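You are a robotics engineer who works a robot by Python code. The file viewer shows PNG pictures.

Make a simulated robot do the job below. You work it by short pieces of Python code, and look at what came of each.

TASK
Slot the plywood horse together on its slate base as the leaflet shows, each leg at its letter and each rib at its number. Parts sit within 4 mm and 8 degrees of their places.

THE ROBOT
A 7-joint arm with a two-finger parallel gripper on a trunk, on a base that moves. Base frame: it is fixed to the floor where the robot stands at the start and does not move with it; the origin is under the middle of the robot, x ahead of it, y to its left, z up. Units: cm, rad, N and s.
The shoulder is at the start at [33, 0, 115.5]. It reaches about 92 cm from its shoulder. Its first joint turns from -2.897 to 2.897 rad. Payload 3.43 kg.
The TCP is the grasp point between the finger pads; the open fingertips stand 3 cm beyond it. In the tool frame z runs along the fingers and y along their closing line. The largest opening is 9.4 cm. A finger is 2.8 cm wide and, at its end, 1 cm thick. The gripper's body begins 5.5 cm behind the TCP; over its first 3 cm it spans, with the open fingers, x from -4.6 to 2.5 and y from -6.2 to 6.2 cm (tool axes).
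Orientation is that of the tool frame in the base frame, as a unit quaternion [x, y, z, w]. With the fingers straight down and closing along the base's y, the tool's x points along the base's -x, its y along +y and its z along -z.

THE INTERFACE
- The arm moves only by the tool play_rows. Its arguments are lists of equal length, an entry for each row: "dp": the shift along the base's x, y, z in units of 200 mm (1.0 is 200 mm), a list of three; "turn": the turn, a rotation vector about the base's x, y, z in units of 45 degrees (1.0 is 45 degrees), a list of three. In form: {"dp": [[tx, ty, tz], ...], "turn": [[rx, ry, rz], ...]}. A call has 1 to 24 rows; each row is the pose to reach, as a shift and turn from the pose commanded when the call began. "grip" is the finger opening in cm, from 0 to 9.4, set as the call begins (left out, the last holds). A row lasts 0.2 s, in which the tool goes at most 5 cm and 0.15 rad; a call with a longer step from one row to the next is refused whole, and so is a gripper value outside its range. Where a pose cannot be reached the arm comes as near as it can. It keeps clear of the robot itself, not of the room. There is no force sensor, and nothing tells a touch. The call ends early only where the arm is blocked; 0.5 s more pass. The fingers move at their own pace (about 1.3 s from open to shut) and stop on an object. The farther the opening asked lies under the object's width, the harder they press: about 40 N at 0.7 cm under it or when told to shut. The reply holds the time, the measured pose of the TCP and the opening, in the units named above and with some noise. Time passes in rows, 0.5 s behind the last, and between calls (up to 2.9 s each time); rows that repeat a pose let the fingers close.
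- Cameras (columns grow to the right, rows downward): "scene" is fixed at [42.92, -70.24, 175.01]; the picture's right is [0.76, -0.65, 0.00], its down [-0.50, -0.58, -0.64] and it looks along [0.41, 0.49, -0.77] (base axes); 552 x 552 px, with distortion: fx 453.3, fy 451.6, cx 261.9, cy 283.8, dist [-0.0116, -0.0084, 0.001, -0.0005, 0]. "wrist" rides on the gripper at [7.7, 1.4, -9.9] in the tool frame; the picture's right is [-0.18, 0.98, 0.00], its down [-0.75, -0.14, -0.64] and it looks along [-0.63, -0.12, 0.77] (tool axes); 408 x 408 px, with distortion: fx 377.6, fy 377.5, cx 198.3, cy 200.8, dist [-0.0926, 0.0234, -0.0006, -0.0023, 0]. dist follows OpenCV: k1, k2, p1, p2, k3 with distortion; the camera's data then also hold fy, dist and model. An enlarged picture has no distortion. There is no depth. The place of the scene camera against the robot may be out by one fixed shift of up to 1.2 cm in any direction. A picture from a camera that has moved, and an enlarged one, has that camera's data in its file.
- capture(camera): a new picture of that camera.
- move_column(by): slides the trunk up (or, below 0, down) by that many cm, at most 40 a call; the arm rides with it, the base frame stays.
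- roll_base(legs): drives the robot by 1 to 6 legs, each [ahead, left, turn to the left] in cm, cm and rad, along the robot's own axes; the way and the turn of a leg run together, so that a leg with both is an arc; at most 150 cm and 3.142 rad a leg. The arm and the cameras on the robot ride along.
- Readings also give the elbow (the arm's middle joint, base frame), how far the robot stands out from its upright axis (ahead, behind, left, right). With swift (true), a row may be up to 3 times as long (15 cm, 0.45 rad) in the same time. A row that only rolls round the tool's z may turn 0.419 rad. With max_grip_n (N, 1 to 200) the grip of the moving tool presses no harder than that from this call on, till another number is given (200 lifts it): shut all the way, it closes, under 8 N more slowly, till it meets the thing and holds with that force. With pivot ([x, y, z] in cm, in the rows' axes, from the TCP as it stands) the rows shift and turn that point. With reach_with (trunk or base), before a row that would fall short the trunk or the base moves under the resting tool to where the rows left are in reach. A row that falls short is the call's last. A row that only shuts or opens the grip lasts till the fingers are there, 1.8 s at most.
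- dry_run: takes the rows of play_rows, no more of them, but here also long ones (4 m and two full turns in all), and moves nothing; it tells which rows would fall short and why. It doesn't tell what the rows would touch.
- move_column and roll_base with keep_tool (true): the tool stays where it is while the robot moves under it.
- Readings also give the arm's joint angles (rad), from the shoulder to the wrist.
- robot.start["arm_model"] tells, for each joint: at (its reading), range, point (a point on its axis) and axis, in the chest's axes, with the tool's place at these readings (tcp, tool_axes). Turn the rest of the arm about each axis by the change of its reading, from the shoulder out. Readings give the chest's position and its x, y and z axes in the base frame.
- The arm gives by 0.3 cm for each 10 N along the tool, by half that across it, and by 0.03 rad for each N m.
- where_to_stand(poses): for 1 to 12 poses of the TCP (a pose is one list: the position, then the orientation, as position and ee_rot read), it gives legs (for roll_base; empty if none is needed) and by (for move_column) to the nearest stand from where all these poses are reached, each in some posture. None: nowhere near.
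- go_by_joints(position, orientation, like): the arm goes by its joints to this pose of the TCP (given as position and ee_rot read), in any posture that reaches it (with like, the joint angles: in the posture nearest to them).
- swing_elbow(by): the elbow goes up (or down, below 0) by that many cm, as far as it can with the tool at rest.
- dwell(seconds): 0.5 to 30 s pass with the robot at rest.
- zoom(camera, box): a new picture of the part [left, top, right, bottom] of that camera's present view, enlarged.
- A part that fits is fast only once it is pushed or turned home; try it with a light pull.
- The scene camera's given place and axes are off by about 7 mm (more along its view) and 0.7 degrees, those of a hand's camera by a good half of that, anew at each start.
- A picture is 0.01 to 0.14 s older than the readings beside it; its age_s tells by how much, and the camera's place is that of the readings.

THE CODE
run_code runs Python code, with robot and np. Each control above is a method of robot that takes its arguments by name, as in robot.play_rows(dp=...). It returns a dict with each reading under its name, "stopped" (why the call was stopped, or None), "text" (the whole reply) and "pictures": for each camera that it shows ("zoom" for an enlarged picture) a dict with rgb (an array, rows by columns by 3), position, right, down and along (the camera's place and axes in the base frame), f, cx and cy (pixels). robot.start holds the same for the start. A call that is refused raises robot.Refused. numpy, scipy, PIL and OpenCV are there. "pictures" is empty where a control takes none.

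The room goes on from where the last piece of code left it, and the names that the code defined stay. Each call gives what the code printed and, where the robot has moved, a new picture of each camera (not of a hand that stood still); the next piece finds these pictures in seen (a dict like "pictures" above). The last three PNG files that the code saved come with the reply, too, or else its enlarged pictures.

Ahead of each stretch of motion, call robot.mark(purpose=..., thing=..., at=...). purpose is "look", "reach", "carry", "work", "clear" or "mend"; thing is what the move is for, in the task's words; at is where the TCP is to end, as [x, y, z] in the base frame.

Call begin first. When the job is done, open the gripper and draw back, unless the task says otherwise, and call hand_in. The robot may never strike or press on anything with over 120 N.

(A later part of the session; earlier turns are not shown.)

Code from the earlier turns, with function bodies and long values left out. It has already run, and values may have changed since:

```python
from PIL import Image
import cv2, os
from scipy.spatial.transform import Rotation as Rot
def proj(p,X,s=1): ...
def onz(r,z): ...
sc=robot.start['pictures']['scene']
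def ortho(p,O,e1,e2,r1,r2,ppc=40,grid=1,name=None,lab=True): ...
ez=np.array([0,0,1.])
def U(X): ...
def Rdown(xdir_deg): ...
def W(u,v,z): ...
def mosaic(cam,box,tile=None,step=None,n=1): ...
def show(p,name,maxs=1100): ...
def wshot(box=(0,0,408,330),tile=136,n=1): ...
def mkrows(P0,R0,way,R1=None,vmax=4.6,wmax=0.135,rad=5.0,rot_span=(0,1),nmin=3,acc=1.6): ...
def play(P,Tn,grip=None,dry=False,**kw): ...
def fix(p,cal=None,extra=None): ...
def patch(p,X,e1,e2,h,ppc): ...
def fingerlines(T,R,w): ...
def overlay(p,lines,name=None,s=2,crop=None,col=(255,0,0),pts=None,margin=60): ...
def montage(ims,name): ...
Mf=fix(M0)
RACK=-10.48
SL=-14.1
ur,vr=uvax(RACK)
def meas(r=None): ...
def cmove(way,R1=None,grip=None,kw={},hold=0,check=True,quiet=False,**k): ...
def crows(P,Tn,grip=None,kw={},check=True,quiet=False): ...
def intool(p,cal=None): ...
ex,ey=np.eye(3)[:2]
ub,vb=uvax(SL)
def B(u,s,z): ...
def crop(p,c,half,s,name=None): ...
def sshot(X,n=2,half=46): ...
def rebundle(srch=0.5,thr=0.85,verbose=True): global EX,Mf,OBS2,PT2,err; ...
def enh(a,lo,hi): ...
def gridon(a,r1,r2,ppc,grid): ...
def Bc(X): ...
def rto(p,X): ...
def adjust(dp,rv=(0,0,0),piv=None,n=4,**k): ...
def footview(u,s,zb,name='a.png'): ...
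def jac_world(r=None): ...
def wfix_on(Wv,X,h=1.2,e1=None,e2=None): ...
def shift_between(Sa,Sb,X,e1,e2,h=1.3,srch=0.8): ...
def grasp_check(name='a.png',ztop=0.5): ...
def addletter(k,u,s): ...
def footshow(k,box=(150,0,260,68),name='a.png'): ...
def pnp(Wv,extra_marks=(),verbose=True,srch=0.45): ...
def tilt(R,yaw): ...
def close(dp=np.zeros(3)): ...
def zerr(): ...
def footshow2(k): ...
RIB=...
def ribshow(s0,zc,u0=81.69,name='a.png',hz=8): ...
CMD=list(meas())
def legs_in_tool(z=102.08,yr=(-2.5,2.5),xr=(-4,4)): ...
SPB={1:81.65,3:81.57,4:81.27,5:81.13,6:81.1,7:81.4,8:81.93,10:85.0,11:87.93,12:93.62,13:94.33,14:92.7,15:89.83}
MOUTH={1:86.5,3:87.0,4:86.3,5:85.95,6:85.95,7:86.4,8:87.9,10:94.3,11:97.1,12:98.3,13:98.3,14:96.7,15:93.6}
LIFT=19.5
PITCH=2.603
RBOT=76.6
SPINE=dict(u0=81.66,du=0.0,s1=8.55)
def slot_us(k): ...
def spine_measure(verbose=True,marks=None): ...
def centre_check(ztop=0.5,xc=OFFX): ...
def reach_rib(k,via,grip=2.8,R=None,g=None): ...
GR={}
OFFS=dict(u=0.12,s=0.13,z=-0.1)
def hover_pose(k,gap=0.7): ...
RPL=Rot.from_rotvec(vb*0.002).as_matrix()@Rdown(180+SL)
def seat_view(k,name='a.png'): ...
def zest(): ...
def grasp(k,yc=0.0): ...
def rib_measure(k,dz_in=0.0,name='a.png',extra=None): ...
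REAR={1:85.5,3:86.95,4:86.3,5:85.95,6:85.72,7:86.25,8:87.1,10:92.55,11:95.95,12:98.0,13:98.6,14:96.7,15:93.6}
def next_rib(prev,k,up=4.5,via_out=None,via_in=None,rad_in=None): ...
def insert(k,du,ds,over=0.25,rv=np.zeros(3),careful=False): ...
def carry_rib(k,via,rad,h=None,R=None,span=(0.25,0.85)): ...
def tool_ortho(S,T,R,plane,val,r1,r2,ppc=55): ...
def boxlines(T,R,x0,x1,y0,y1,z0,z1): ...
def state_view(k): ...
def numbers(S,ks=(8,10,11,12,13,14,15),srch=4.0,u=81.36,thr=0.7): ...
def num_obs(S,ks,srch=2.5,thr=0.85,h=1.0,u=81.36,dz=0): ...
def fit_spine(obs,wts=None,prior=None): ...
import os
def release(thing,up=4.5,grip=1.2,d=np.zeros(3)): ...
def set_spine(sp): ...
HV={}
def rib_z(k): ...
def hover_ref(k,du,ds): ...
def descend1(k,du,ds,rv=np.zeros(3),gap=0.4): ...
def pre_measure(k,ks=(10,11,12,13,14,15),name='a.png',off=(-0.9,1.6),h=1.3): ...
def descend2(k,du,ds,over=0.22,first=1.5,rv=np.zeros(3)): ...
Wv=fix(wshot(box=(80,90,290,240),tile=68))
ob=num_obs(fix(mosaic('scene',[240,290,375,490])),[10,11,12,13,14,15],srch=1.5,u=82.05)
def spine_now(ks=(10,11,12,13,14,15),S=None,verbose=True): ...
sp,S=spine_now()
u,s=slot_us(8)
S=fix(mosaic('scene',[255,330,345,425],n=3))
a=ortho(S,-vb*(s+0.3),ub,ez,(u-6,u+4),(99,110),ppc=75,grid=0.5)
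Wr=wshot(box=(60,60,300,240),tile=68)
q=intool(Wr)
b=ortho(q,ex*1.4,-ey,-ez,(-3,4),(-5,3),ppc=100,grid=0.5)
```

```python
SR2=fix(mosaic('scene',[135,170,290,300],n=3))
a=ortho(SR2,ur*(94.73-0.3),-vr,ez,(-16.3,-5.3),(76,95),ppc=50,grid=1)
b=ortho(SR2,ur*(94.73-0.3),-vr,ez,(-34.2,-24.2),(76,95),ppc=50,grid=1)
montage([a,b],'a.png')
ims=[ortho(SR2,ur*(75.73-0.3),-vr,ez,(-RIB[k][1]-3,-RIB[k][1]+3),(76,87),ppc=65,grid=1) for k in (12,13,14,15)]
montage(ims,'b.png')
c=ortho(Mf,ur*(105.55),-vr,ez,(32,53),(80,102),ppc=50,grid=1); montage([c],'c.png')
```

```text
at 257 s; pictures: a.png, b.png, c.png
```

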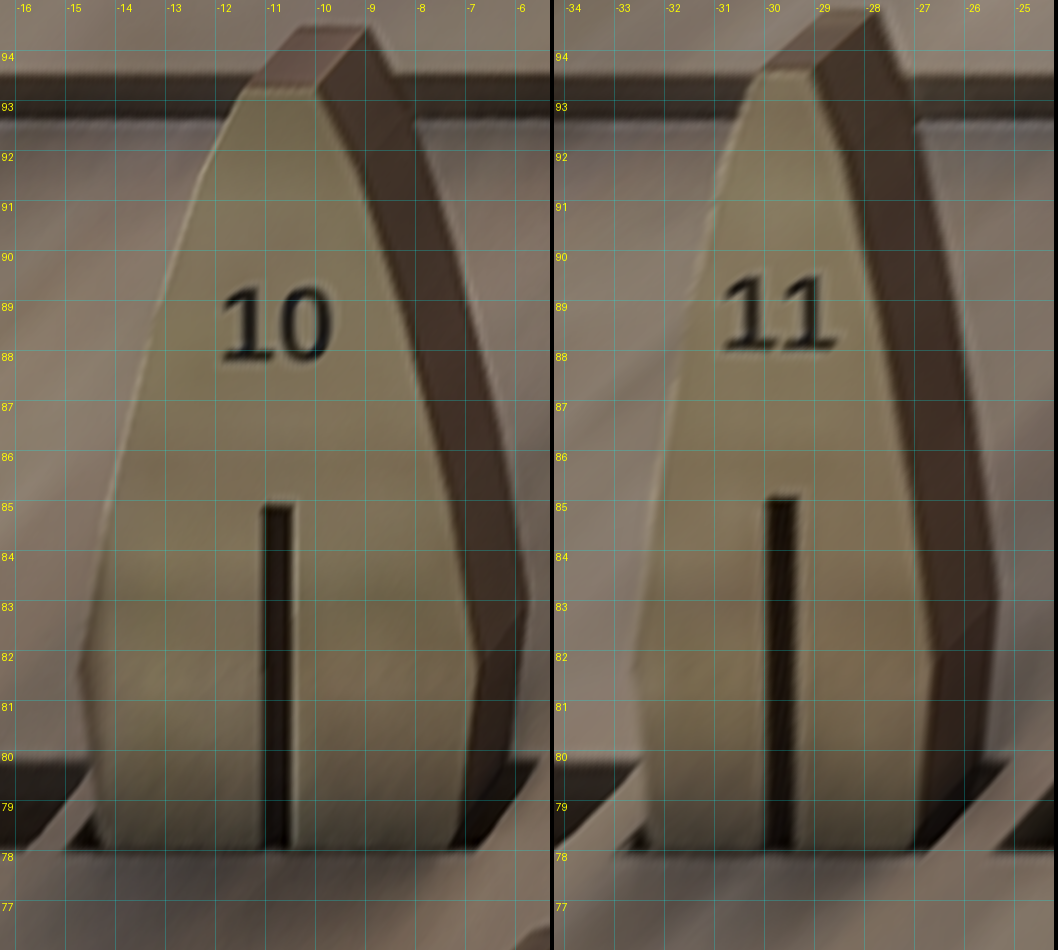

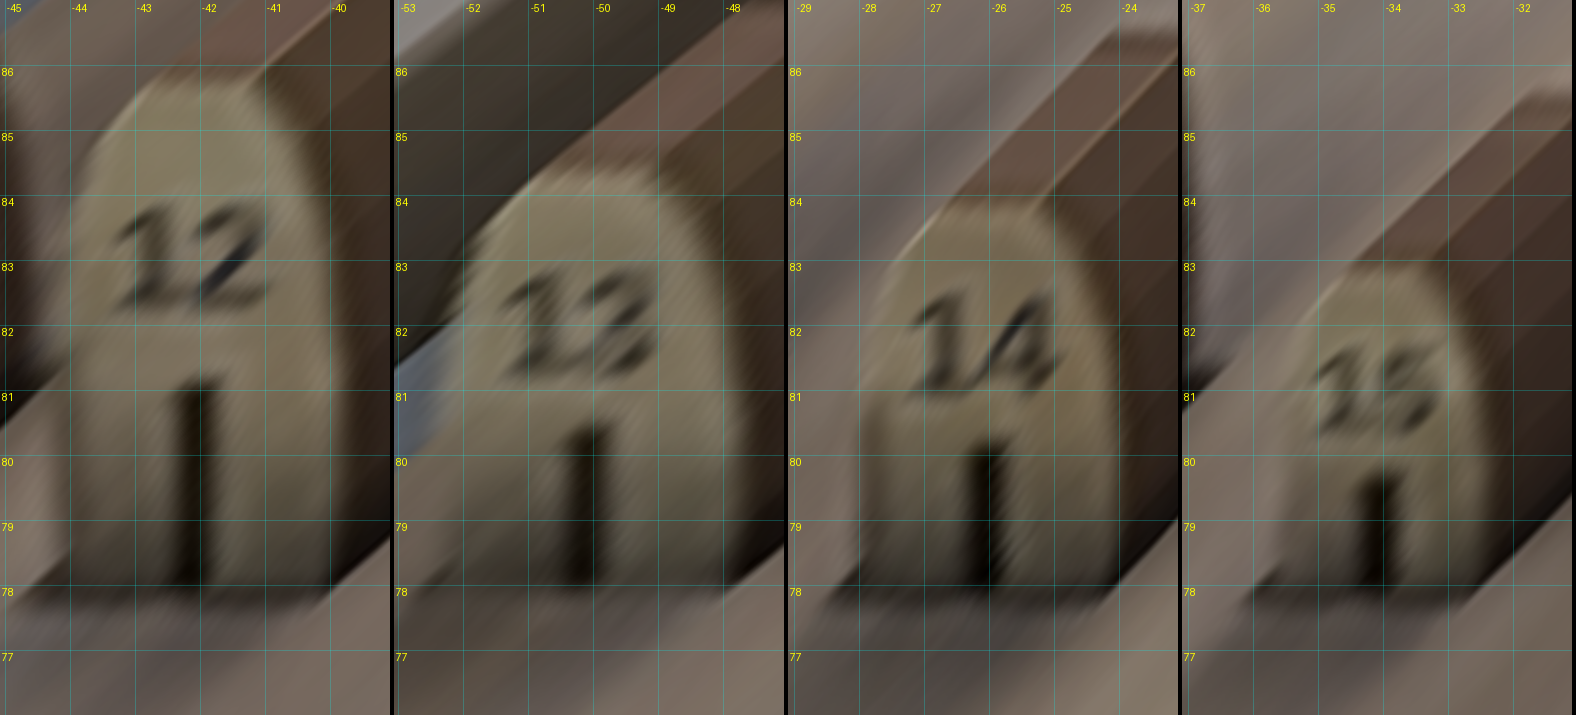

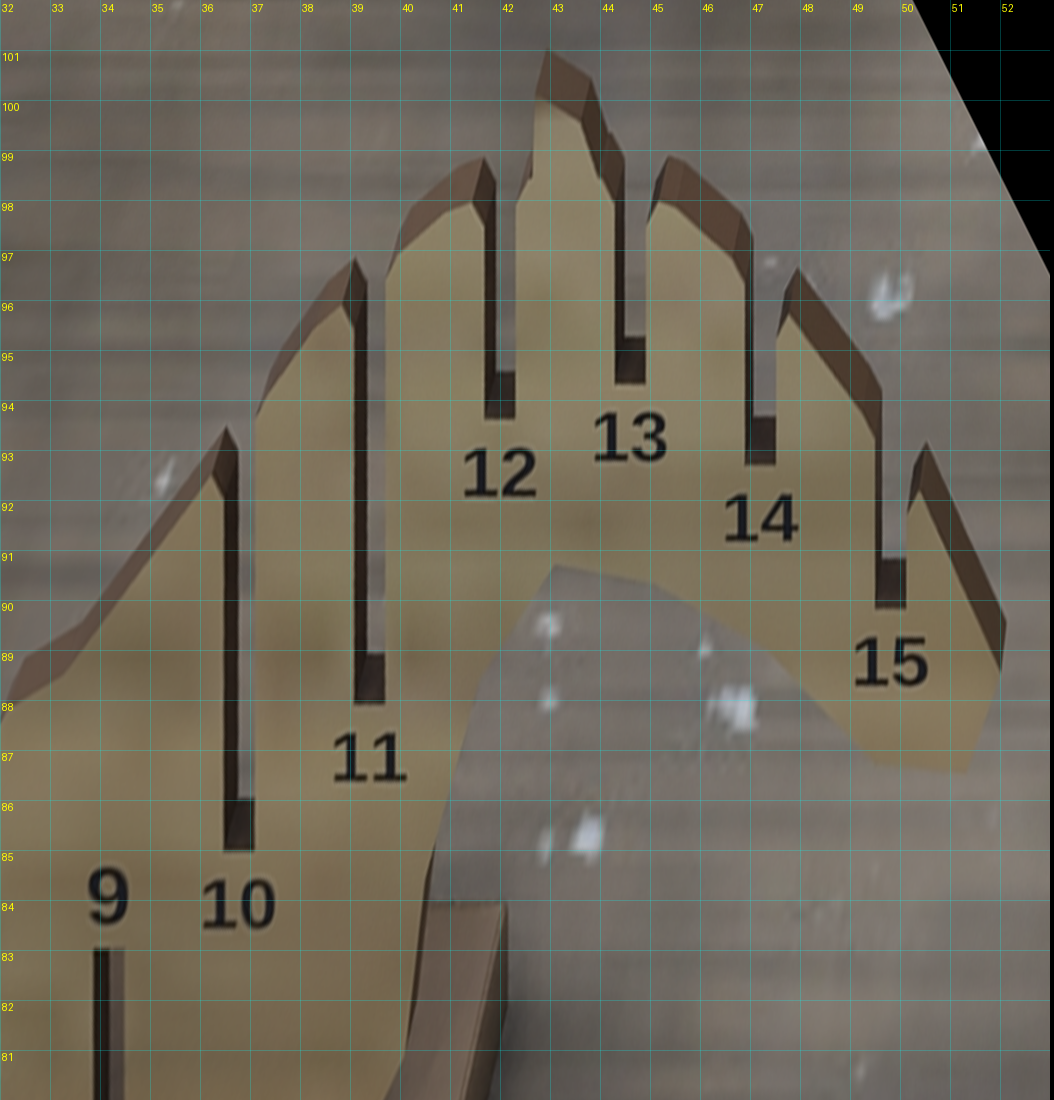

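```python
TH=np.radians(20); A0=0.75; DD={10:4.1,11:5.3,12:3.35,13:3.2,14:3.5,15:3.5}
LAT=1.4*np.cos(TH)+3*np.sin(TH); UPP=3*np.cos(TH)-1.4*np.sin(TH)
RPK=Rot.from_rotvec(TH*ur).as_matrix()@Rdown(90+RACK); RPT=Rot.from_rotvec(TH*vb).as_matrix()@RPL
def gpose(k):
    u,v,zsl,ztop,hw=RIB[k]; return W(u+0.05,v-A0-LAT+0.08,ztop-DD[k]+UPP+0.09)
def hpose(k,lat=None,gz=None,gap=0.7):
    u,s=slot_us(k); gz=(gpose(k)[2]-0.09) if gz is None else gz; lat=A0+LAT if lat is None else lat
    return B(u+lat-OFFS['u'],s-OFFS['s'],MOUTH[k]+LIFT+gap+gz-RBOT-OFFS['z'])
MOUTH[12]=98.45; MOUTH[13]=98.45
for k in range(10,16):
    ps=[list(gpose(k))+list(Rot.from_matrix(RPK).as_quat()),list(gpose(k)+ez*12)+list(Rot.from_matrix(RPK).as_quat()),list(hpose(k)+ez*3)+list(Rot.from_matrix(RPT).as_quat())]
    print(k,gpose(k),Bc(hpose(k)),robot.where_to_stand(poses=[[float(x) for x in p] for p in ps])['text'][:200])
```

```text
10 [94.612 -9.601 91.61 ] [ 84.664  31.7   129.52 ] legs: []
by: 0.0
11 [98.044  8.954 90.75 ] [ 84.661  34.303 131.46 ] legs: []
by: 0.0
12 [81.622 24.633 84.84 ] [ 84.658  36.906 126.9  ] legs: []
by: 0.0
13 [83.075 32.49  83.59 ] [ 84.655  39.509 125.65 ] legs: [[7.5, 0.0, 0.0]]
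by: 0.0
14 [78.715  8.919 82.88 ] [ 84.652  42.112 123.19 ] legs: [[0.0, -7.5, 0.0]]
by: 0.0
15 [80.171 16.786 81.85 ] [ 84.649  44.715 119.06 ] legs: [[0.0, -7.5, 0.0]]
by: 0.0
at 257 s; pictures: scene, wrist
```

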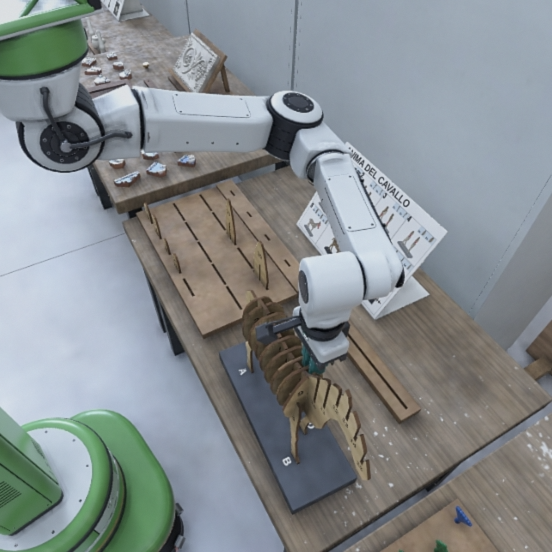

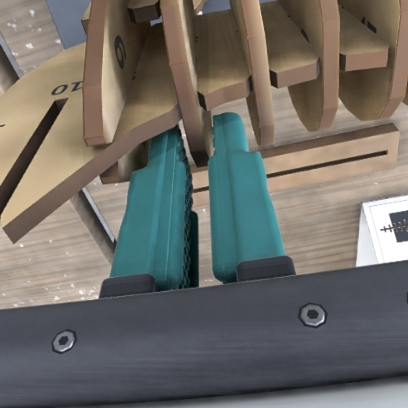

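```python
def dry_seq(poses):
    P=np.array([p-CMD[0] for p,R in poses]); Tn=np.array([Rot.from_matrix(R@CMD[1].T).as_rotvec() for p,R in poses])
    return robot.dry_run(dp=(P/20).tolist(),turn=(Tn/(np.pi/4)).tolist())['text']
def slerp(Ra,Rb,f): return Rot.from_rotvec(f*Rot.from_matrix(Rb@Ra.T).as_rotvec()).as_matrix()@Ra
for k in range(10,16):
    g=gpose(k); h=hpose(k); seat=h-ez*(MOUTH[k]+0.7-SPB[k]+RIB[k][2]-RBOT)
    seq=[(CMD[0]+ez*5,CMD[1]),(W(88,-3,112),slerp(CMD[1],RPK,0.5)),(g+ez*9,RPK),(g,RPK),(g+ez*8,RPK),(W(90,-5,116),slerp(RPK,RPT,0.4)),(h+ub*8+ez*2,RPT),(h+ez*3,RPT),(h,RPT),(seat,RPT)]
    print(k,Bc(seat).round(1),dry_seq(seq)[:700]); print()
```

```text
10 [ 84.7  31.7 111.2] every row is in reach

11 [ 84.7  34.3 113.1] every row is in reach

12 [ 84.7  36.9 116.8] every row is in reach

13 [ 84.7  39.5 117. ] every row is in reach

14 [ 84.7  42.1 114.8] every row is in reach

15 [ 84.6  44.7 111.4] every row is in reach
at 257 s; pictures: scene, wrist
```

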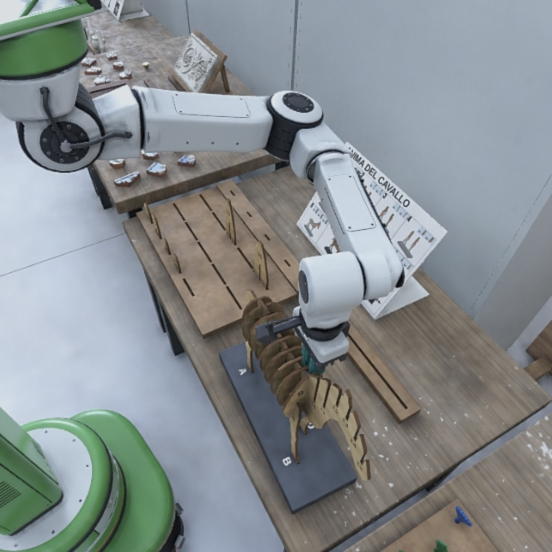

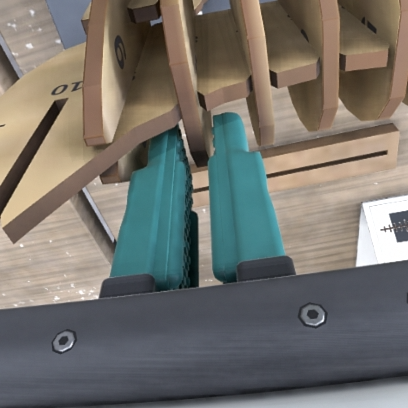

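```python
def reach_t(k,via,rad=6,span=(0.1,0.75),up=8,R=None):
    g=gpose(k); robot.mark(purpose='reach',thing='rib %d'%k,at=g.tolist())
    return cmove(via+[g+ez*up,g],RPK if R is None else R,grip=2.8,rad=[rad]*len(via)+[5],rot_span=span,vmax=4.6,acc=1.5)
OUT={10:[(0.72,0),(1.55,1.8),(2.35,4),(2.95,6.3)],11:[(0.52,0),(1.15,1.8),(1.75,4),(2.25,6.6)],12:[(0.75,0),(1.45,0.8),(1.95,2.3),(2.2,4.5)],13:[(0.8,0),(1.5,0.7),(2.1,2),(2.3,3.9)],14:[(0.7,0),(1.3,0.7),(1.8,1.9),(2.0,3.7)],15:[(0.55,0),(1.05,0.6),(1.45,1.6),(1.6,3.2)]}
def grasp_view(k,name='a.png'):
    p=fix(wshot(box=(110,0,300,204),tile=68)); T=p['T'].copy(); T[2]=zest(); p['position']=p['position']+T-p['T']
    O=np.array([T[0],T[1],RIB[k][3]]); n=LAT+A0
    a=ortho(p,O,ur,vr,(-1.5,1.5),(n-2,n+2),ppc=200,grid=0.25)
    print('tcp',np.round(U(T),2),round(T[2],2),'rib top centre should be at (0,%.2f), half length %.2f'%(n,OUT[k][0][0]),'depth',round(RIB[k][3]-T[2]+UPP,2))
    show(p,'b.png',800); b=np.array(Image.open('b.png')); os.remove('b.png'); montage([a,b],name); return p
robot.mark(purpose='clear',thing='rib 8',at=(CMD[0]+ez*4).tolist())
crows([ez*x for x in (0.6,1.8,3.2,4.2)],np.zeros((4,3)))
reach_t(10,[B(92,14,113)])
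p=grasp_view(10)
sp,S=spine_now(); set_spine(sp); show(S,'c.png',1100)
```

```text
t 257.8 n 4 cmd [ 74.894 -46.176 112.954] err [ 0.    0.05 -0.06] rot mrad [-0.5  0.2 -1.1] w 1.19 q [ 0.25  1.44  1.65  1.8  -1.42 -1.53 -1.81] chest z 140.49
t 262.3 n 21 cmd [94.612 -9.601 91.61 ] err [ 0.02  0.03 -0.12] rot mrad [7.9 2.3 1.9] w 2.76 q [-0.5   1.39  2.25  1.7  -1.12 -1.28  0.32] chest z 140.83
tcp [94.76  7.84] 91.51 rib top centre should be at (0,3.09), half length 0.72 depth 4.11
spine at numbers: {10: (81.7, 8.4), 11: (81.69, 8.41), 12: (81.68, 8.4), 13: (81.68, 8.4), 14: (81.68, 8.39), 15: (81.68, 8.39)}
rigid [ 0.082  0.014 -0.128  0.    -0.001 -0.001]
{'u0': 81.7003862646281, 'du': -0.0011984090812941646, 's1': 8.4005578968764}
at 262 s; pictures: scene, wrist, a.png, c.png
```

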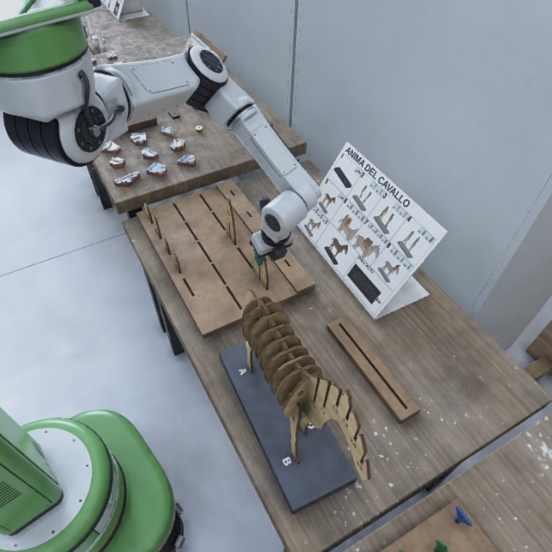

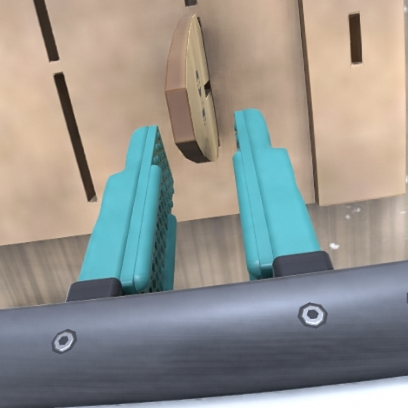

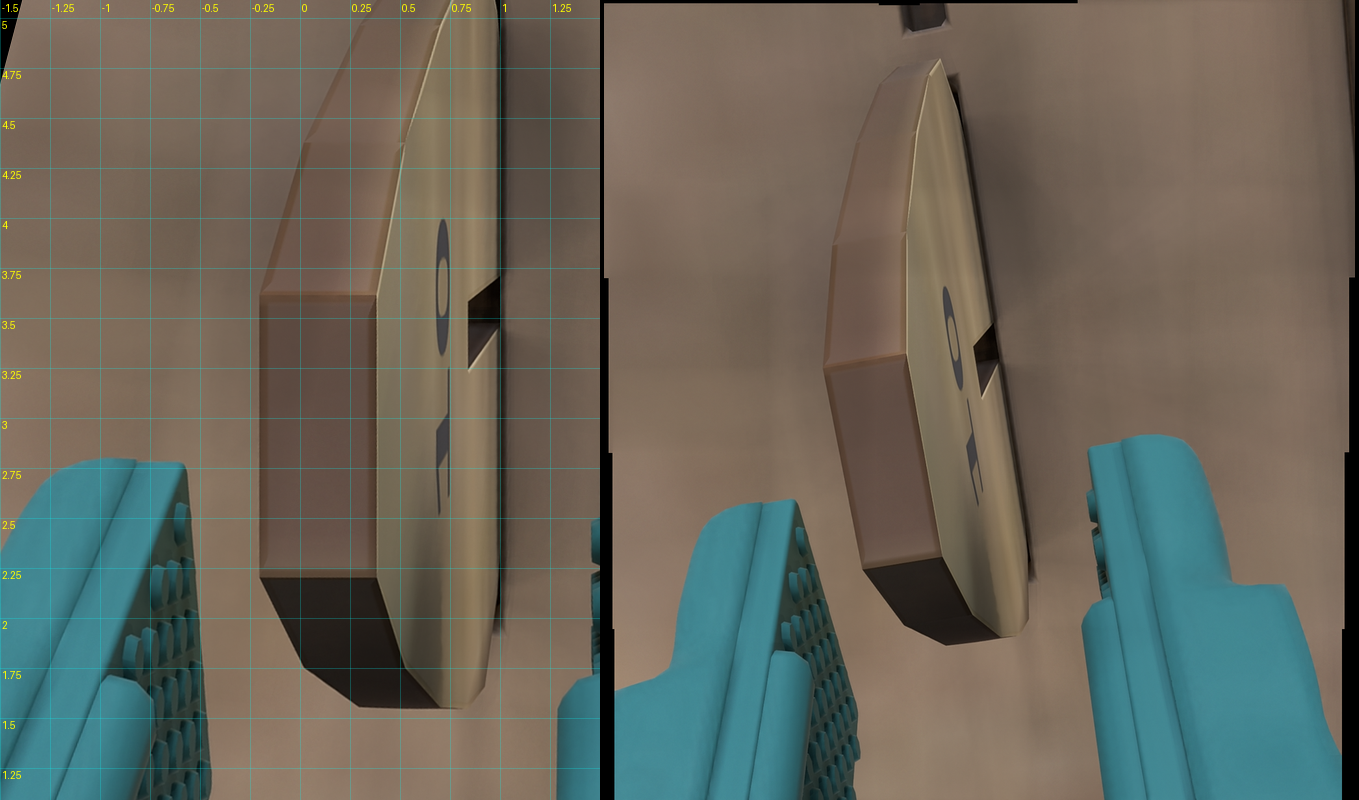

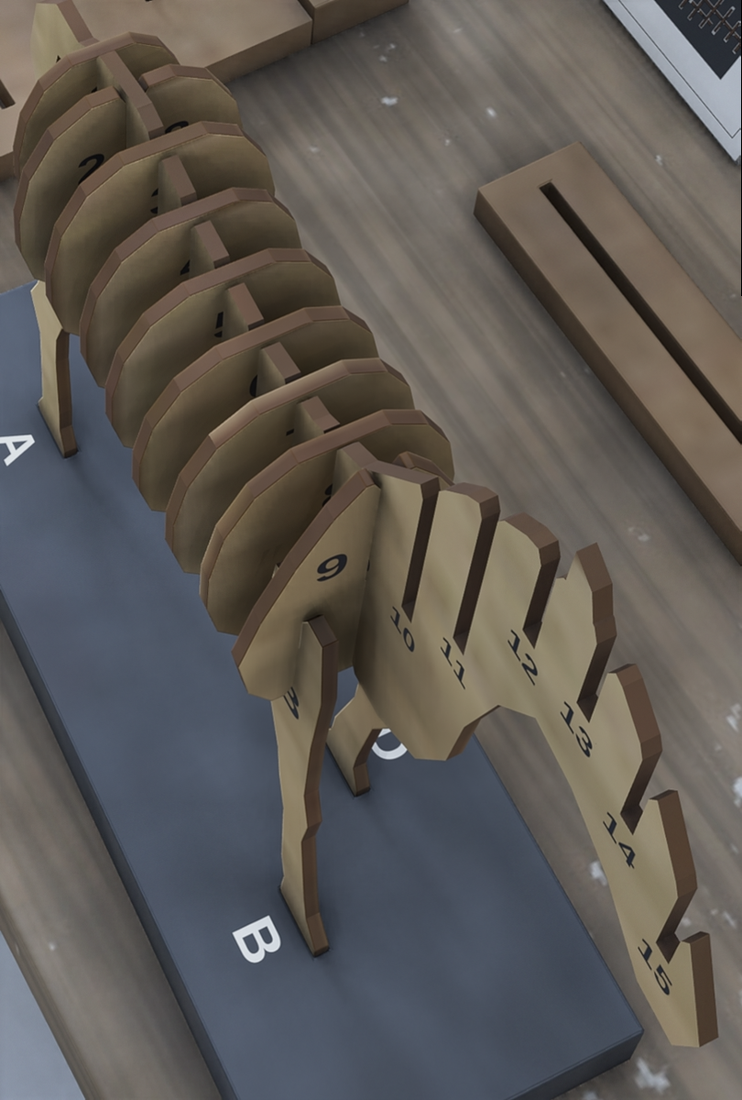

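```python
PROF=np.array([(2,104),(8,106),(11,107),(26,107),(28.3,108),(31.3,112.1),(32.3,113.8),(33.9,115.5),(35,116.5),(36.5,117.5),(37.6,118),(37.7,119.6),(38.7,119.2),(39.1,118),(40.1,117.5),(41.6,116.4),(42.8,115.3),(44.3,113.2),(45.4,111.8),(47.1,108)])
DONE={1,2,3,4,5,6,7,8,9}
def horse_pts():
    pts=[]; s_=np.arange(2,47.1,0.25)
    for du_ in (-0.3,0.3):
        for dz in np.arange(0,10,0.5): pts+=[B(81.7+du_,s,z-dz) for s,z in zip(s_,np.interp(s_,*PROF.T))]
    for k in DONE:
        top={2:106.6,9:109.4}.get(k) or SPB[k]+LIFT+RIB[k][3]-RIB[k][2]; s=8.4+PITCH*(k-1); hw=RIB[k][4]
        o=OUT.get(k,[(1.7,0),(3.2,1.1),(4.3,3),(hw,5.5)]); o=[(0,0)]+o+[(hw,o[-1][1]+4)]; o=np.array(o)
        t=np.linspace(0,len(o)-1,40); oo=np.c_[np.interp(t,range(len(o)),o[:,0]),np.interp(t,range(len(o)),o[:,1])]
        pts+=[B(81.7+sg*h,s+e,top-d) for h,d in oo for sg in (-1,1) for e in (-0.3,0.3)]
    return np.array(pts)
from scipy.spatial import cKDTree
def rib_pts(k):
    u,v,zsl,ztop,hw=RIB[k]; o=np.array([(0,0)]+OUT[k]+[(hw,ztop-RBOT),(0,ztop-RBOT)]); t=np.linspace(0,len(o)-1,90)
    oo=np.c_[np.interp(t,range(len(o)),o[:,0]),np.interp(t,range(len(o)),o[:,1])]
    return np.array([W(u,v+sg*h,ztop-d) for h,d in oo for sg in (-1,1)])
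def carry_t(k,via,rad,lat,span=(0.15,0.8),up=3.0,go=True,R=None):
    h=hpose(k,lat,GR[k]['z']); R=RPT if R is None else R
    pre=np.array([[0,0,z] for z in (0.3,0.9,1.8)]); P,Tn=mkrows(CMD[0]+pre[-1],CMD[1],via+[h+ez*up,h],R,rot_span=span,rad=rad+[2.5],vmax=4.8,acc=1.7)
    P=np.vstack([pre,P+pre[-1]]); Tn=np.vstack([np.zeros((3,3)),Tn]); tree=cKDTree(horse_pts()); X=rib_pts(k)-CMD[0]; cl=[]
    for i in range(len(P)-1):
        cl.append(min(tree.query(Rot.from_rotvec(Tn[i]*(1-f)+Tn[i+1]*f).apply(X)+CMD[0]+P[i]*(1-f)+P[i+1]*f)[0].min() for f in (0.25,0.5,0.75,1)))
    print('clearance',np.round(cl,1))
    if not go: print(play(P,Tn,dry=True)['text'][:300]); return
    assert min(cl[:-3])>1.4
    robot.mark(purpose='carry',thing='rib %d'%k,at=h.tolist()); return crows(P,Tn)
robot.mark(purpose='reach',thing='rib 10',at=(CMD[0]+W(0.05,-0.2,0)).tolist())
close(W(0.05,-0.2,0)); GR[10]=dict(z=zest()); print(GR[10])
p=grasp_view(10)
carry_t(10,[CMD[0]+ez*14,B(96,22,127)],[9,8],3.09,go=False)
```

```text
t 263.4 n 5 cmd [94.625 -9.807 91.61 ] err [-0.09  0.04 -0.06] rot mrad [7.8 2.7 1.5] w 0.47 q [-0.49  1.39  2.24  1.7  -1.12 -1.28  0.31] chest z 140.83
{'z': np.float64(91.53023124702216)}
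tcp [94.68  7.6 ] 91.53 rib top centre should be at (0,3.09), half length 0.72 depth 4.09
clearance [20.8 20.6 20.4 20.  19.5 18.3 16.7 15.  13.6 11.6  9.   6.8  4.4  4.2  4.5  6.   7.   5.7  4.1  3.1  1.5  0.9]
every row is in reach
at 263 s; pictures: scene, wrist, a.png
```

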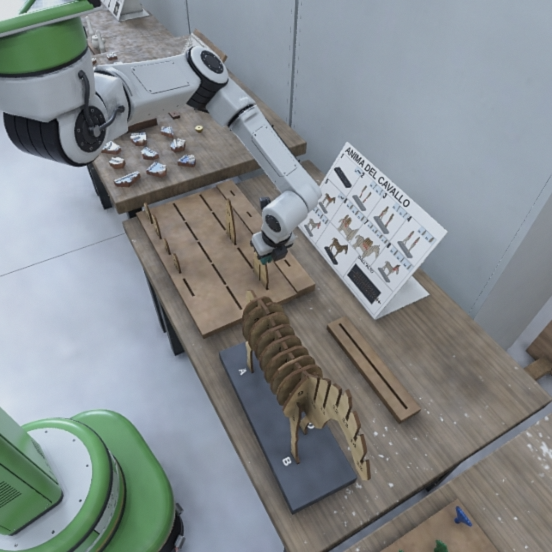

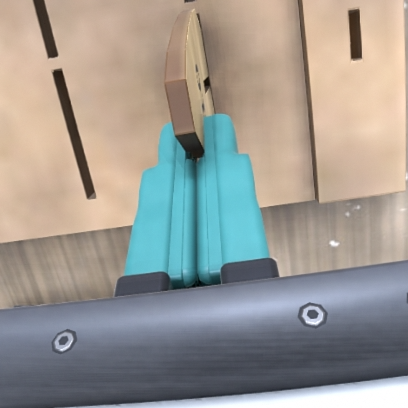

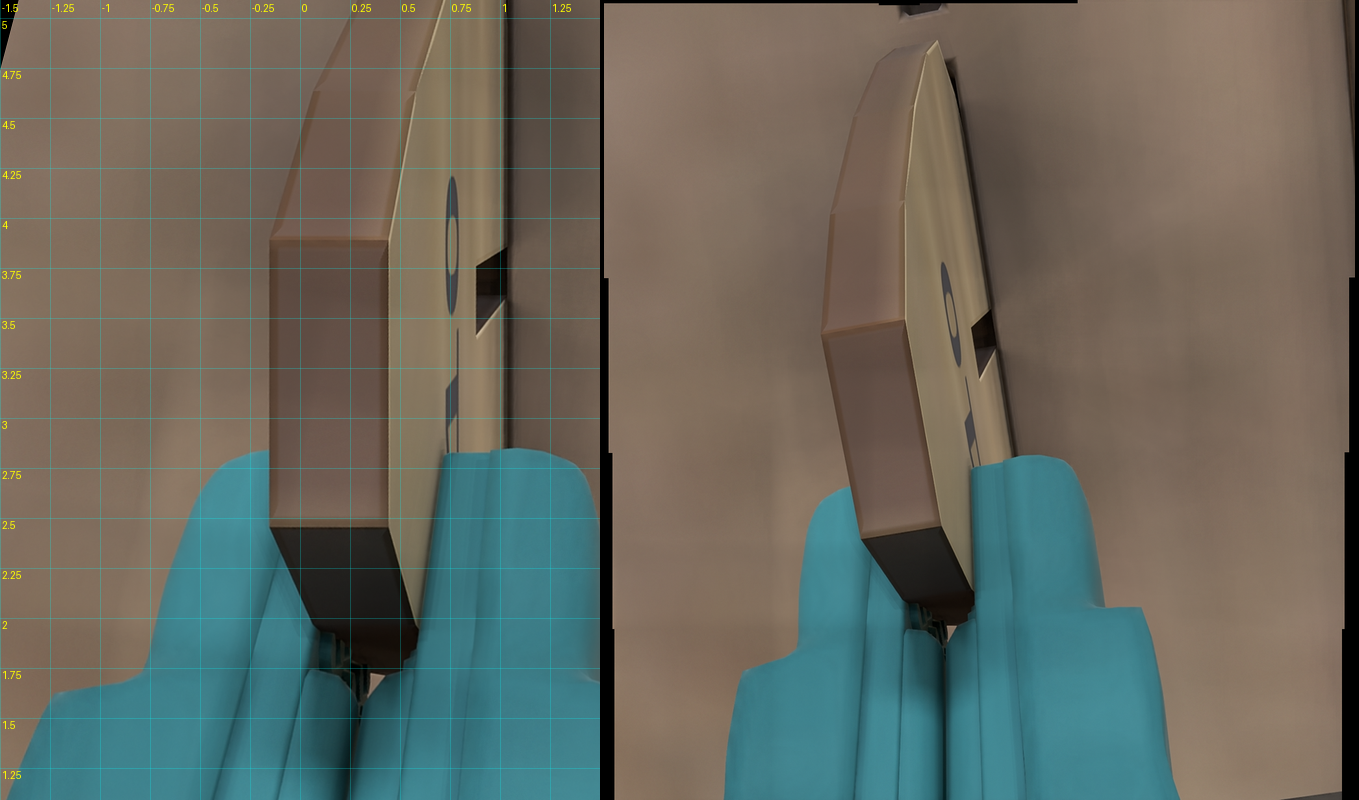

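```python
carry_t(10,[CMD[0]+ez*14,B(96,22,127)],[9,8],3.15)
def hover_t(k,name='a.png'):
    Tm,Rm_=meas(); u,s=slot_us(k); zb,zst=rib_z(k); ztop=zst+RIB[k][3]-RIB[k][2]
    uv=proj(fix(sc),np.array([B(u-5,s,zb-2),B(u+5,s,zb-2),B(u-3,s,ztop+1),B(u+4,s,ztop+1)]))
    S=fix(mosaic('scene',[uv[:,0].min()-4,uv[:,1].min()-4,uv[:,0].max()+4,uv[:,1].max()+4],n=2)); ppc=80; r1=(u-1.5,u+1.5); r2=(zb+0.6,zst+1.2)
    im=cv2.GaussianBlur(ortho(S,-vb*(s+0.3),ub,ez,r1,r2,ppc=ppc,grid=0).astype(np.float32),(0,0),1.5)
    gx=np.abs(cv2.Sobel(im,cv2.CV_32F,1,0)).sum(2)
    def centre(z0,z1):
        g=gx[int((r2[1]-z1)*ppc):int((r2[1]-z0)*ppc)].mean(0)
        _,i,d=max((np.sqrt(g[i]*g[i+d]),i,d) for i in range(50,140) for d in range(47,55)); return r1[0]+(i+d/2+0.5)/ppc,i,d
    L=zst-zb; uc,i,d=centre(zst-min(2.0,0.6*L),zst-0.6); ub_,_,_=centre(zb+0.9,zb+min(2.4,0.7*L))
    gy=np.abs(cv2.Sobel(im,cv2.CV_32F,0,1)).sum(2)[:,i+d-20:i+d-6].mean(1); j=6+gy[6:int(2.2*ppc)].argmax(); zc=r2[1]-(j+0.5)/ppc
    P=Bc(onz(rto(S,B(uc,s+0.3,zc)),zst)); ur_,sr=P[0],P[1]-0.3
    print('SCENE slot top u %.2f z %.2f (exp %.2f) w %.2f; low end u %.2f (lean %.3f) -> need du %.2f ds %.2f | slot %.2f %.2f | tcp'%(uc,zc,zst,d/ppc,ub_,(uc-ub_)/max(L-2.9,1),u-ur_,s-sr,u,s),Bc(Tm).round(2),'tilt',tilt(Rm_@RPT.T@RPL,180+SL).round(3))
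    pp=int(min(80,900/(ztop-zb+3))); a=ortho(S,-vb*(s+0.3),ub,ez,(u-4.5,u+5),(zb-2,ztop+1),ppc=pp,grid=1).copy()
    for x in (uc-0.32,uc+0.32): cv2.circle(a,(int((x-u+4.5)*pp),int((ztop+1-zc)*pp)),2,(255,0,0),-1)
    p=fix(wshot(box=(130,20,266,156),tile=68)); T=p['T']; O=np.array([T[0],T[1],0])
    b=ortho(p,O+ez*(REAR[k]+LIFT),-vb,ub,(-2,2),(-5,-1),ppc=150,grid=0.25)
    montage([a,b],name); HV[k]=dict(X=B(ur_,sr+0.3,zst),S=S,z=zest()); return u-ur_,s-sr
du,ds=hover_t(10)
```

```text
clearance [20.8 20.6 20.4 20.  19.5 18.3 16.7 15.  13.6 11.6  9.   6.9  4.4  4.2  4.5  6.   7.1  5.7  4.1  3.1  1.5  0.9]
t 268.5 n 23 cmd [ 74.448 -51.382 129.53 ] err [-0.15 -0.09 -0.1 ] rot mrad [-0.6  4.1 -0.1] w 0.47 q [ 0.34  1.78  1.66  1.47 -2.15 -1.51 -1.53] chest z 140.35
SCENE slot top u 81.52 z 122.84 (exp 122.81) w 0.62; low end u 81.51 (lean 0.002) -> need du 0.16 ds 0.02 | slot 81.69 31.83 | tcp [ 84.6   31.82 129.43] tilt [-0.002  0.006 -0.   ]
at 268 s; pictures: scene, wrist, a.png
```

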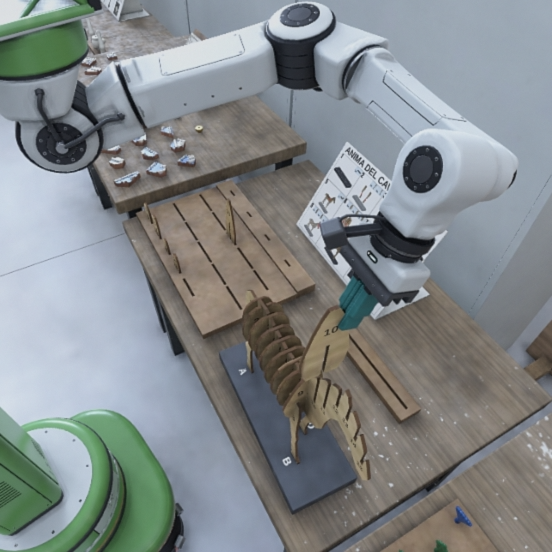

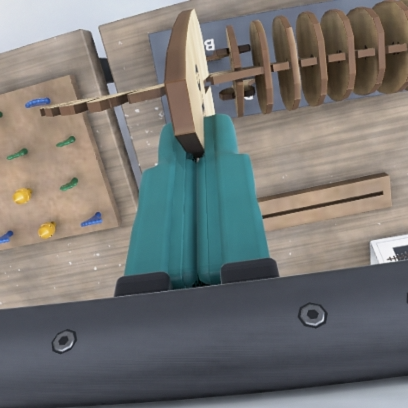

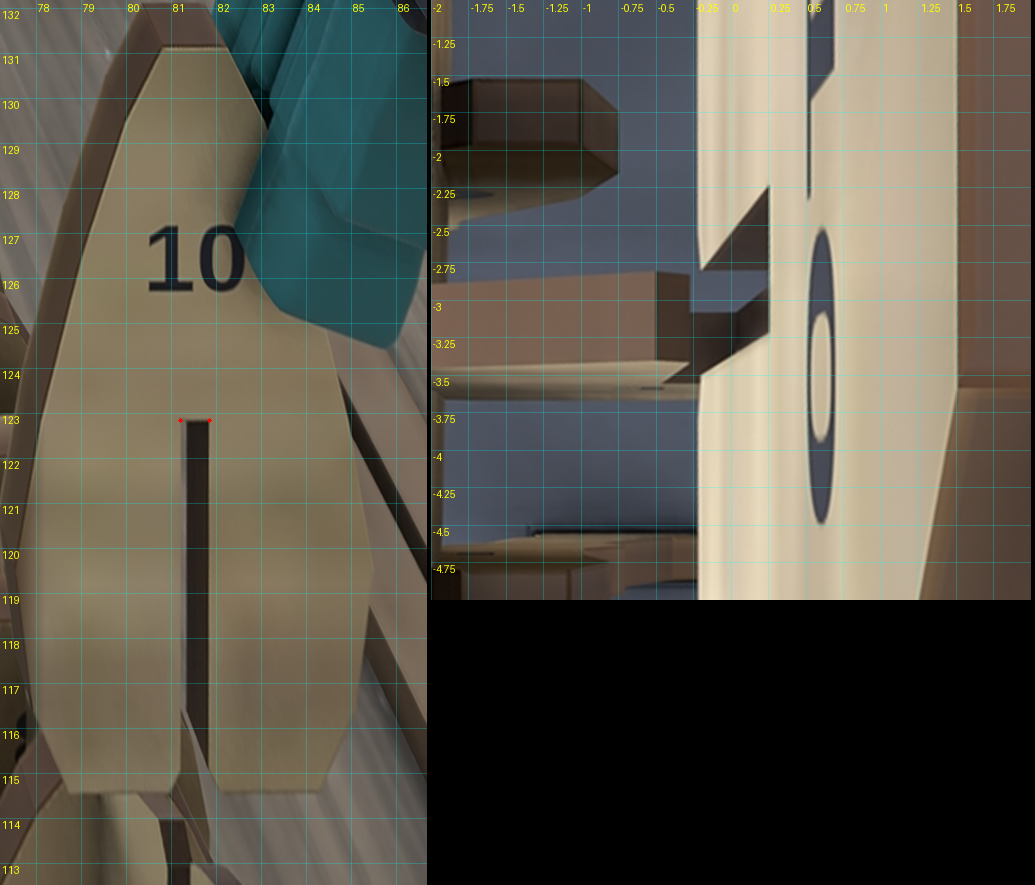

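```python
def pre_t(k,ks=None,name='a.png',off=(-0.6,2.0),h=1.3):
    H=HV[k]; dz=zest()-H['z']; X=H['X']+ez*dz; S=fix(sshot(X+ez*0.5,n=2)); o=ub*off[0]+ez*off[1]
    t,_=patch(H['S'],H['X']+o,ub,ez,h,50); im,_=patch(S,X+o,ub,ez,h+0.9,50)
    g=lambda a: cv2.GaussianBlur(a,(0,0),2.5)-cv2.GaussianBlur(a,(0,0),12)
    c=cv2.matchTemplate(g(im),g(t),cv2.TM_CCOEFF_NORMED); j,i=np.unravel_index(c.argmax(),c.shape); n=(c.shape[0]-1)/2
    Y=X+o+ub*(i-n)/50+ez*(j-n)/50; P=Bc(onz(rto(S,Y),(X+o)[2])-o); ur_,sr=P[0],P[1]-0.3
    sp,_=spine_now(ks or list(range(k,16)))
    if len(sp)>=1: set_spine(sp)
    u,s=slot_us(k); Tm,Rm_=meas()
    print('match %.2f rib u %.2f s %.2f | slot u %.2f s %.2f -> need du %.2f ds %.2f | tcp'%(c.max(),ur_,sr,u,s,u-ur_,s-sr),Bc(Tm).round(2),'tilt',tilt(Rm_@RPT.T@RPL,180+SL).round(3))
    zb,zst=rib_z(k)
    a=ortho(S,-vb*(sr+0.3),ub,ez,(u-4,u+3),(max(zb-1,zst-7),zst+4),ppc=70,grid=1)
    p=fix(wshot(box=(130,20,266,156),tile=68)); T=p['T']; O=np.array([T[0],T[1],0])
    b=ortho(p,O+ez*(REAR[k]+LIFT),-vb,ub,(-2,2),(-5,-1),ppc=150,grid=0.25)
    montage([a,b],name); return u-ur_,s-sr
descend1(10,0.13,0.03)
du,ds=pre_t(10,off=(-0.6,3.3))
```

```text
t 270.7 n 10 cmd [ 74.566 -51.443 120.924] err [-0.08 -0.27  0.04] rot mrad [-0.1  3.6  1. ] w 0.47 q [ 0.35  1.65  1.75  1.47 -2.03 -1.41 -1.5 ] chest z 140.84
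down 8.61 of 18.31 zerr 0.04
spine at numbers: {10: (81.7, 8.47), 11: (81.7, 8.46), 12: (81.7, 8.46), 13: (81.7, 8.46), 14: (81.7, 8.45), 15: (81.7, 8.44)}
rigid [ 0.087  0.076 -0.151 -0.001  0.    -0.   ]
{'u0': 81.70153437080693, 'du': -0.00033191540709058076, 's1': 8.457691850734275}
match 0.99 rib u 81.85 s 31.92 | slot u 81.70 s 31.88 -> need du -0.15 ds -0.03 | tcp [ 84.84  32.01 120.96] tilt [-0.001  0.005  0.001]
at 271 s; pictures: scene, wrist, a.png
```

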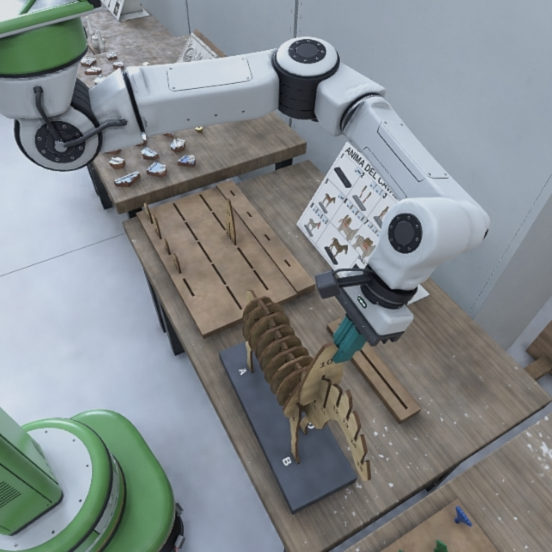

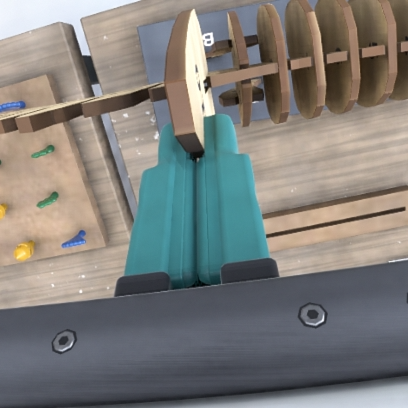

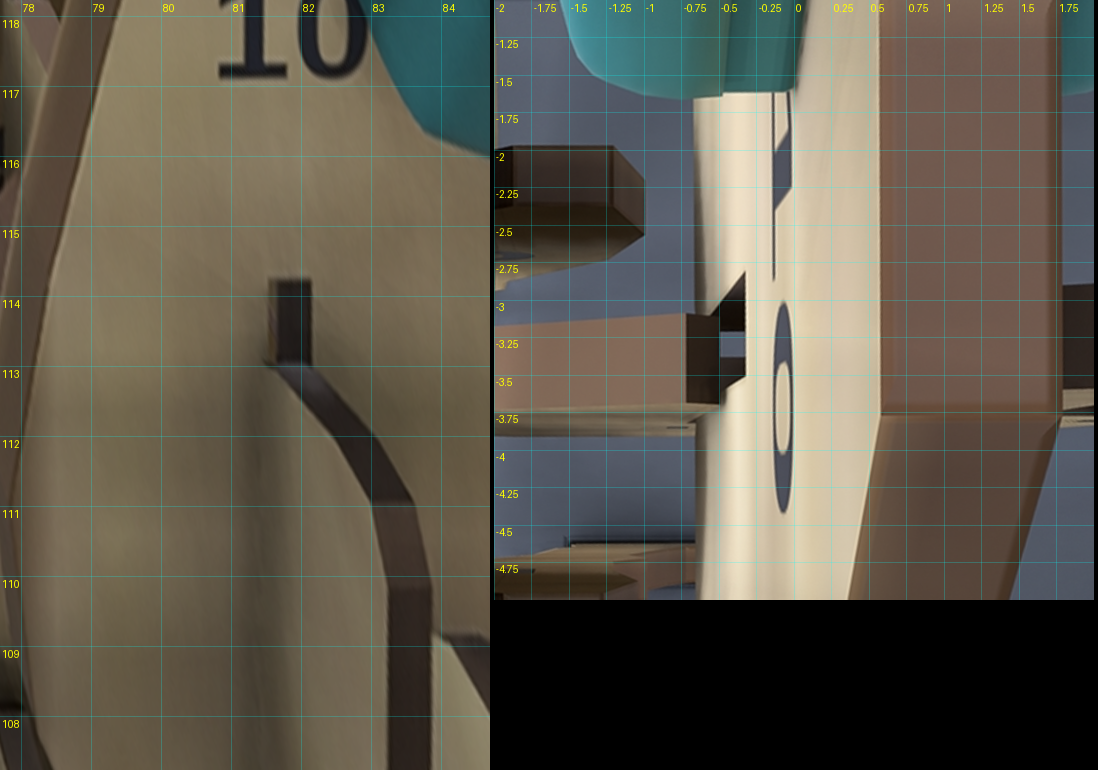

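```python
ok=descend2(10,-0.15,-0.08,first=2.6,over=0.15); print(ok)
sp,S=spine_now(range(11,16)); set_spine(sp)
seat_view(10)
```

```text
t 272.0 n 4 cmd [ 74.44  -51.329 118.324] err [-0.08 -0.08 -0.1 ] rot mrad [ 0.3  4.3 -0. ] w 0.47 q [ 0.35  1.62  1.79  1.48 -2.01 -1.37 -1.5 ] chest z 140.81
t 273.7 n 7 cmd [ 74.44  -51.329 111.032] err [-0.13 -0.15  0.08] rot mrad [3.5 8.3 1.8] w 0.47 q [ 0.37  1.51  1.87  1.42 -1.93 -1.29 -1.46] chest z 141.16
seat: tcp z off expected by -0.02, zerr 0.08
True
spine at numbers: {11: (81.63, 8.36), 12: (81.61, 8.36), 13: (81.6, 8.36), 14: (81.59, 8.35), 15: (81.57, 8.34)}
rigid [ 0.076 -0.041 -0.141  0.001 -0.001 -0.005]
{'u0': 81.6814934516948, 'du': -0.005580663850136676, 's1': 8.356992082717014}
rib top should be at 112.88
at 274 s; pictures: scene, wrist, a.png
```

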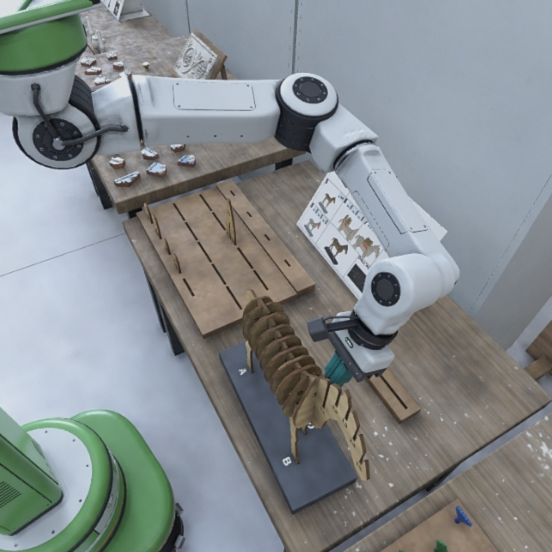

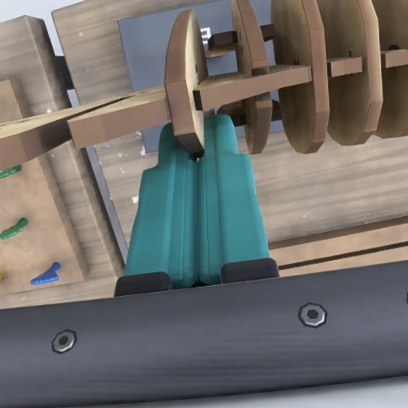

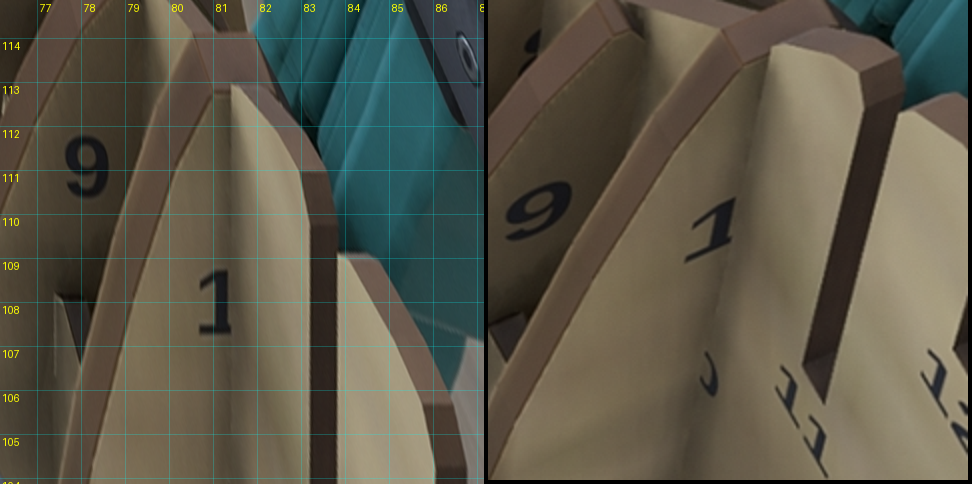

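```python
DONE.add(10)
def release_t(k,up=4.3,out=1.8):
    robot.mark(purpose='clear',thing='rib %d'%k,at=(CMD[0]+ez*up+ub*out).tolist())
    e=float(np.clip(zerr()+0.0,0,0.4)); rows=[ez*e*0.7]+[ez*e]*3+[ez*(e+(up-e)*x)+ub*out*x for x in (0.12,0.4,0.75,1)]
    return crows(rows,np.zeros((8,3)),grip=1.2)
release_t(10)
reach_t(11,[B(93,16,115)],up=9)
p=grasp_view(11)
sp,S=spine_now(range(11,16)); set_spine(sp)
```

```text
t 276.1 n 8 cmd [ 76.186 -51.767 115.332] err [-0.04 -0.02 -0.03] rot mrad [-1.8  7.1  1.8] w 1.16 q [ 0.35  1.56  1.8   1.41 -1.96 -1.37 -1.44] chest z 141.15
t 280.7 n 21 cmd [98.044  8.954 90.75 ] err [ 0.03 -0.1  -0.13] rot mrad [6.7 2.7 4.7] w 2.77 q [-0.78  1.52  2.44  1.59 -1.15 -0.97  0.65] chest z 141.13
tcp [94.77 26.55] 90.65 rib top centre should be at (0,3.09), half length 0.52 depth 5.31
spine at numbers: {11: (81.63, 8.37), 12: (81.61, 8.38), 13: (81.6, 8.37), 14: (81.59, 8.36), 15: (81.58, 8.36)}
rigid [ 0.054 -0.022 -0.136  0.001 -0.    -0.004]
{'u0': 81.66575639606145, 'du': -0.004171328410856051, 's1': 8.374317767003916}
at 281 s; pictures: scene, wrist, a.png
```

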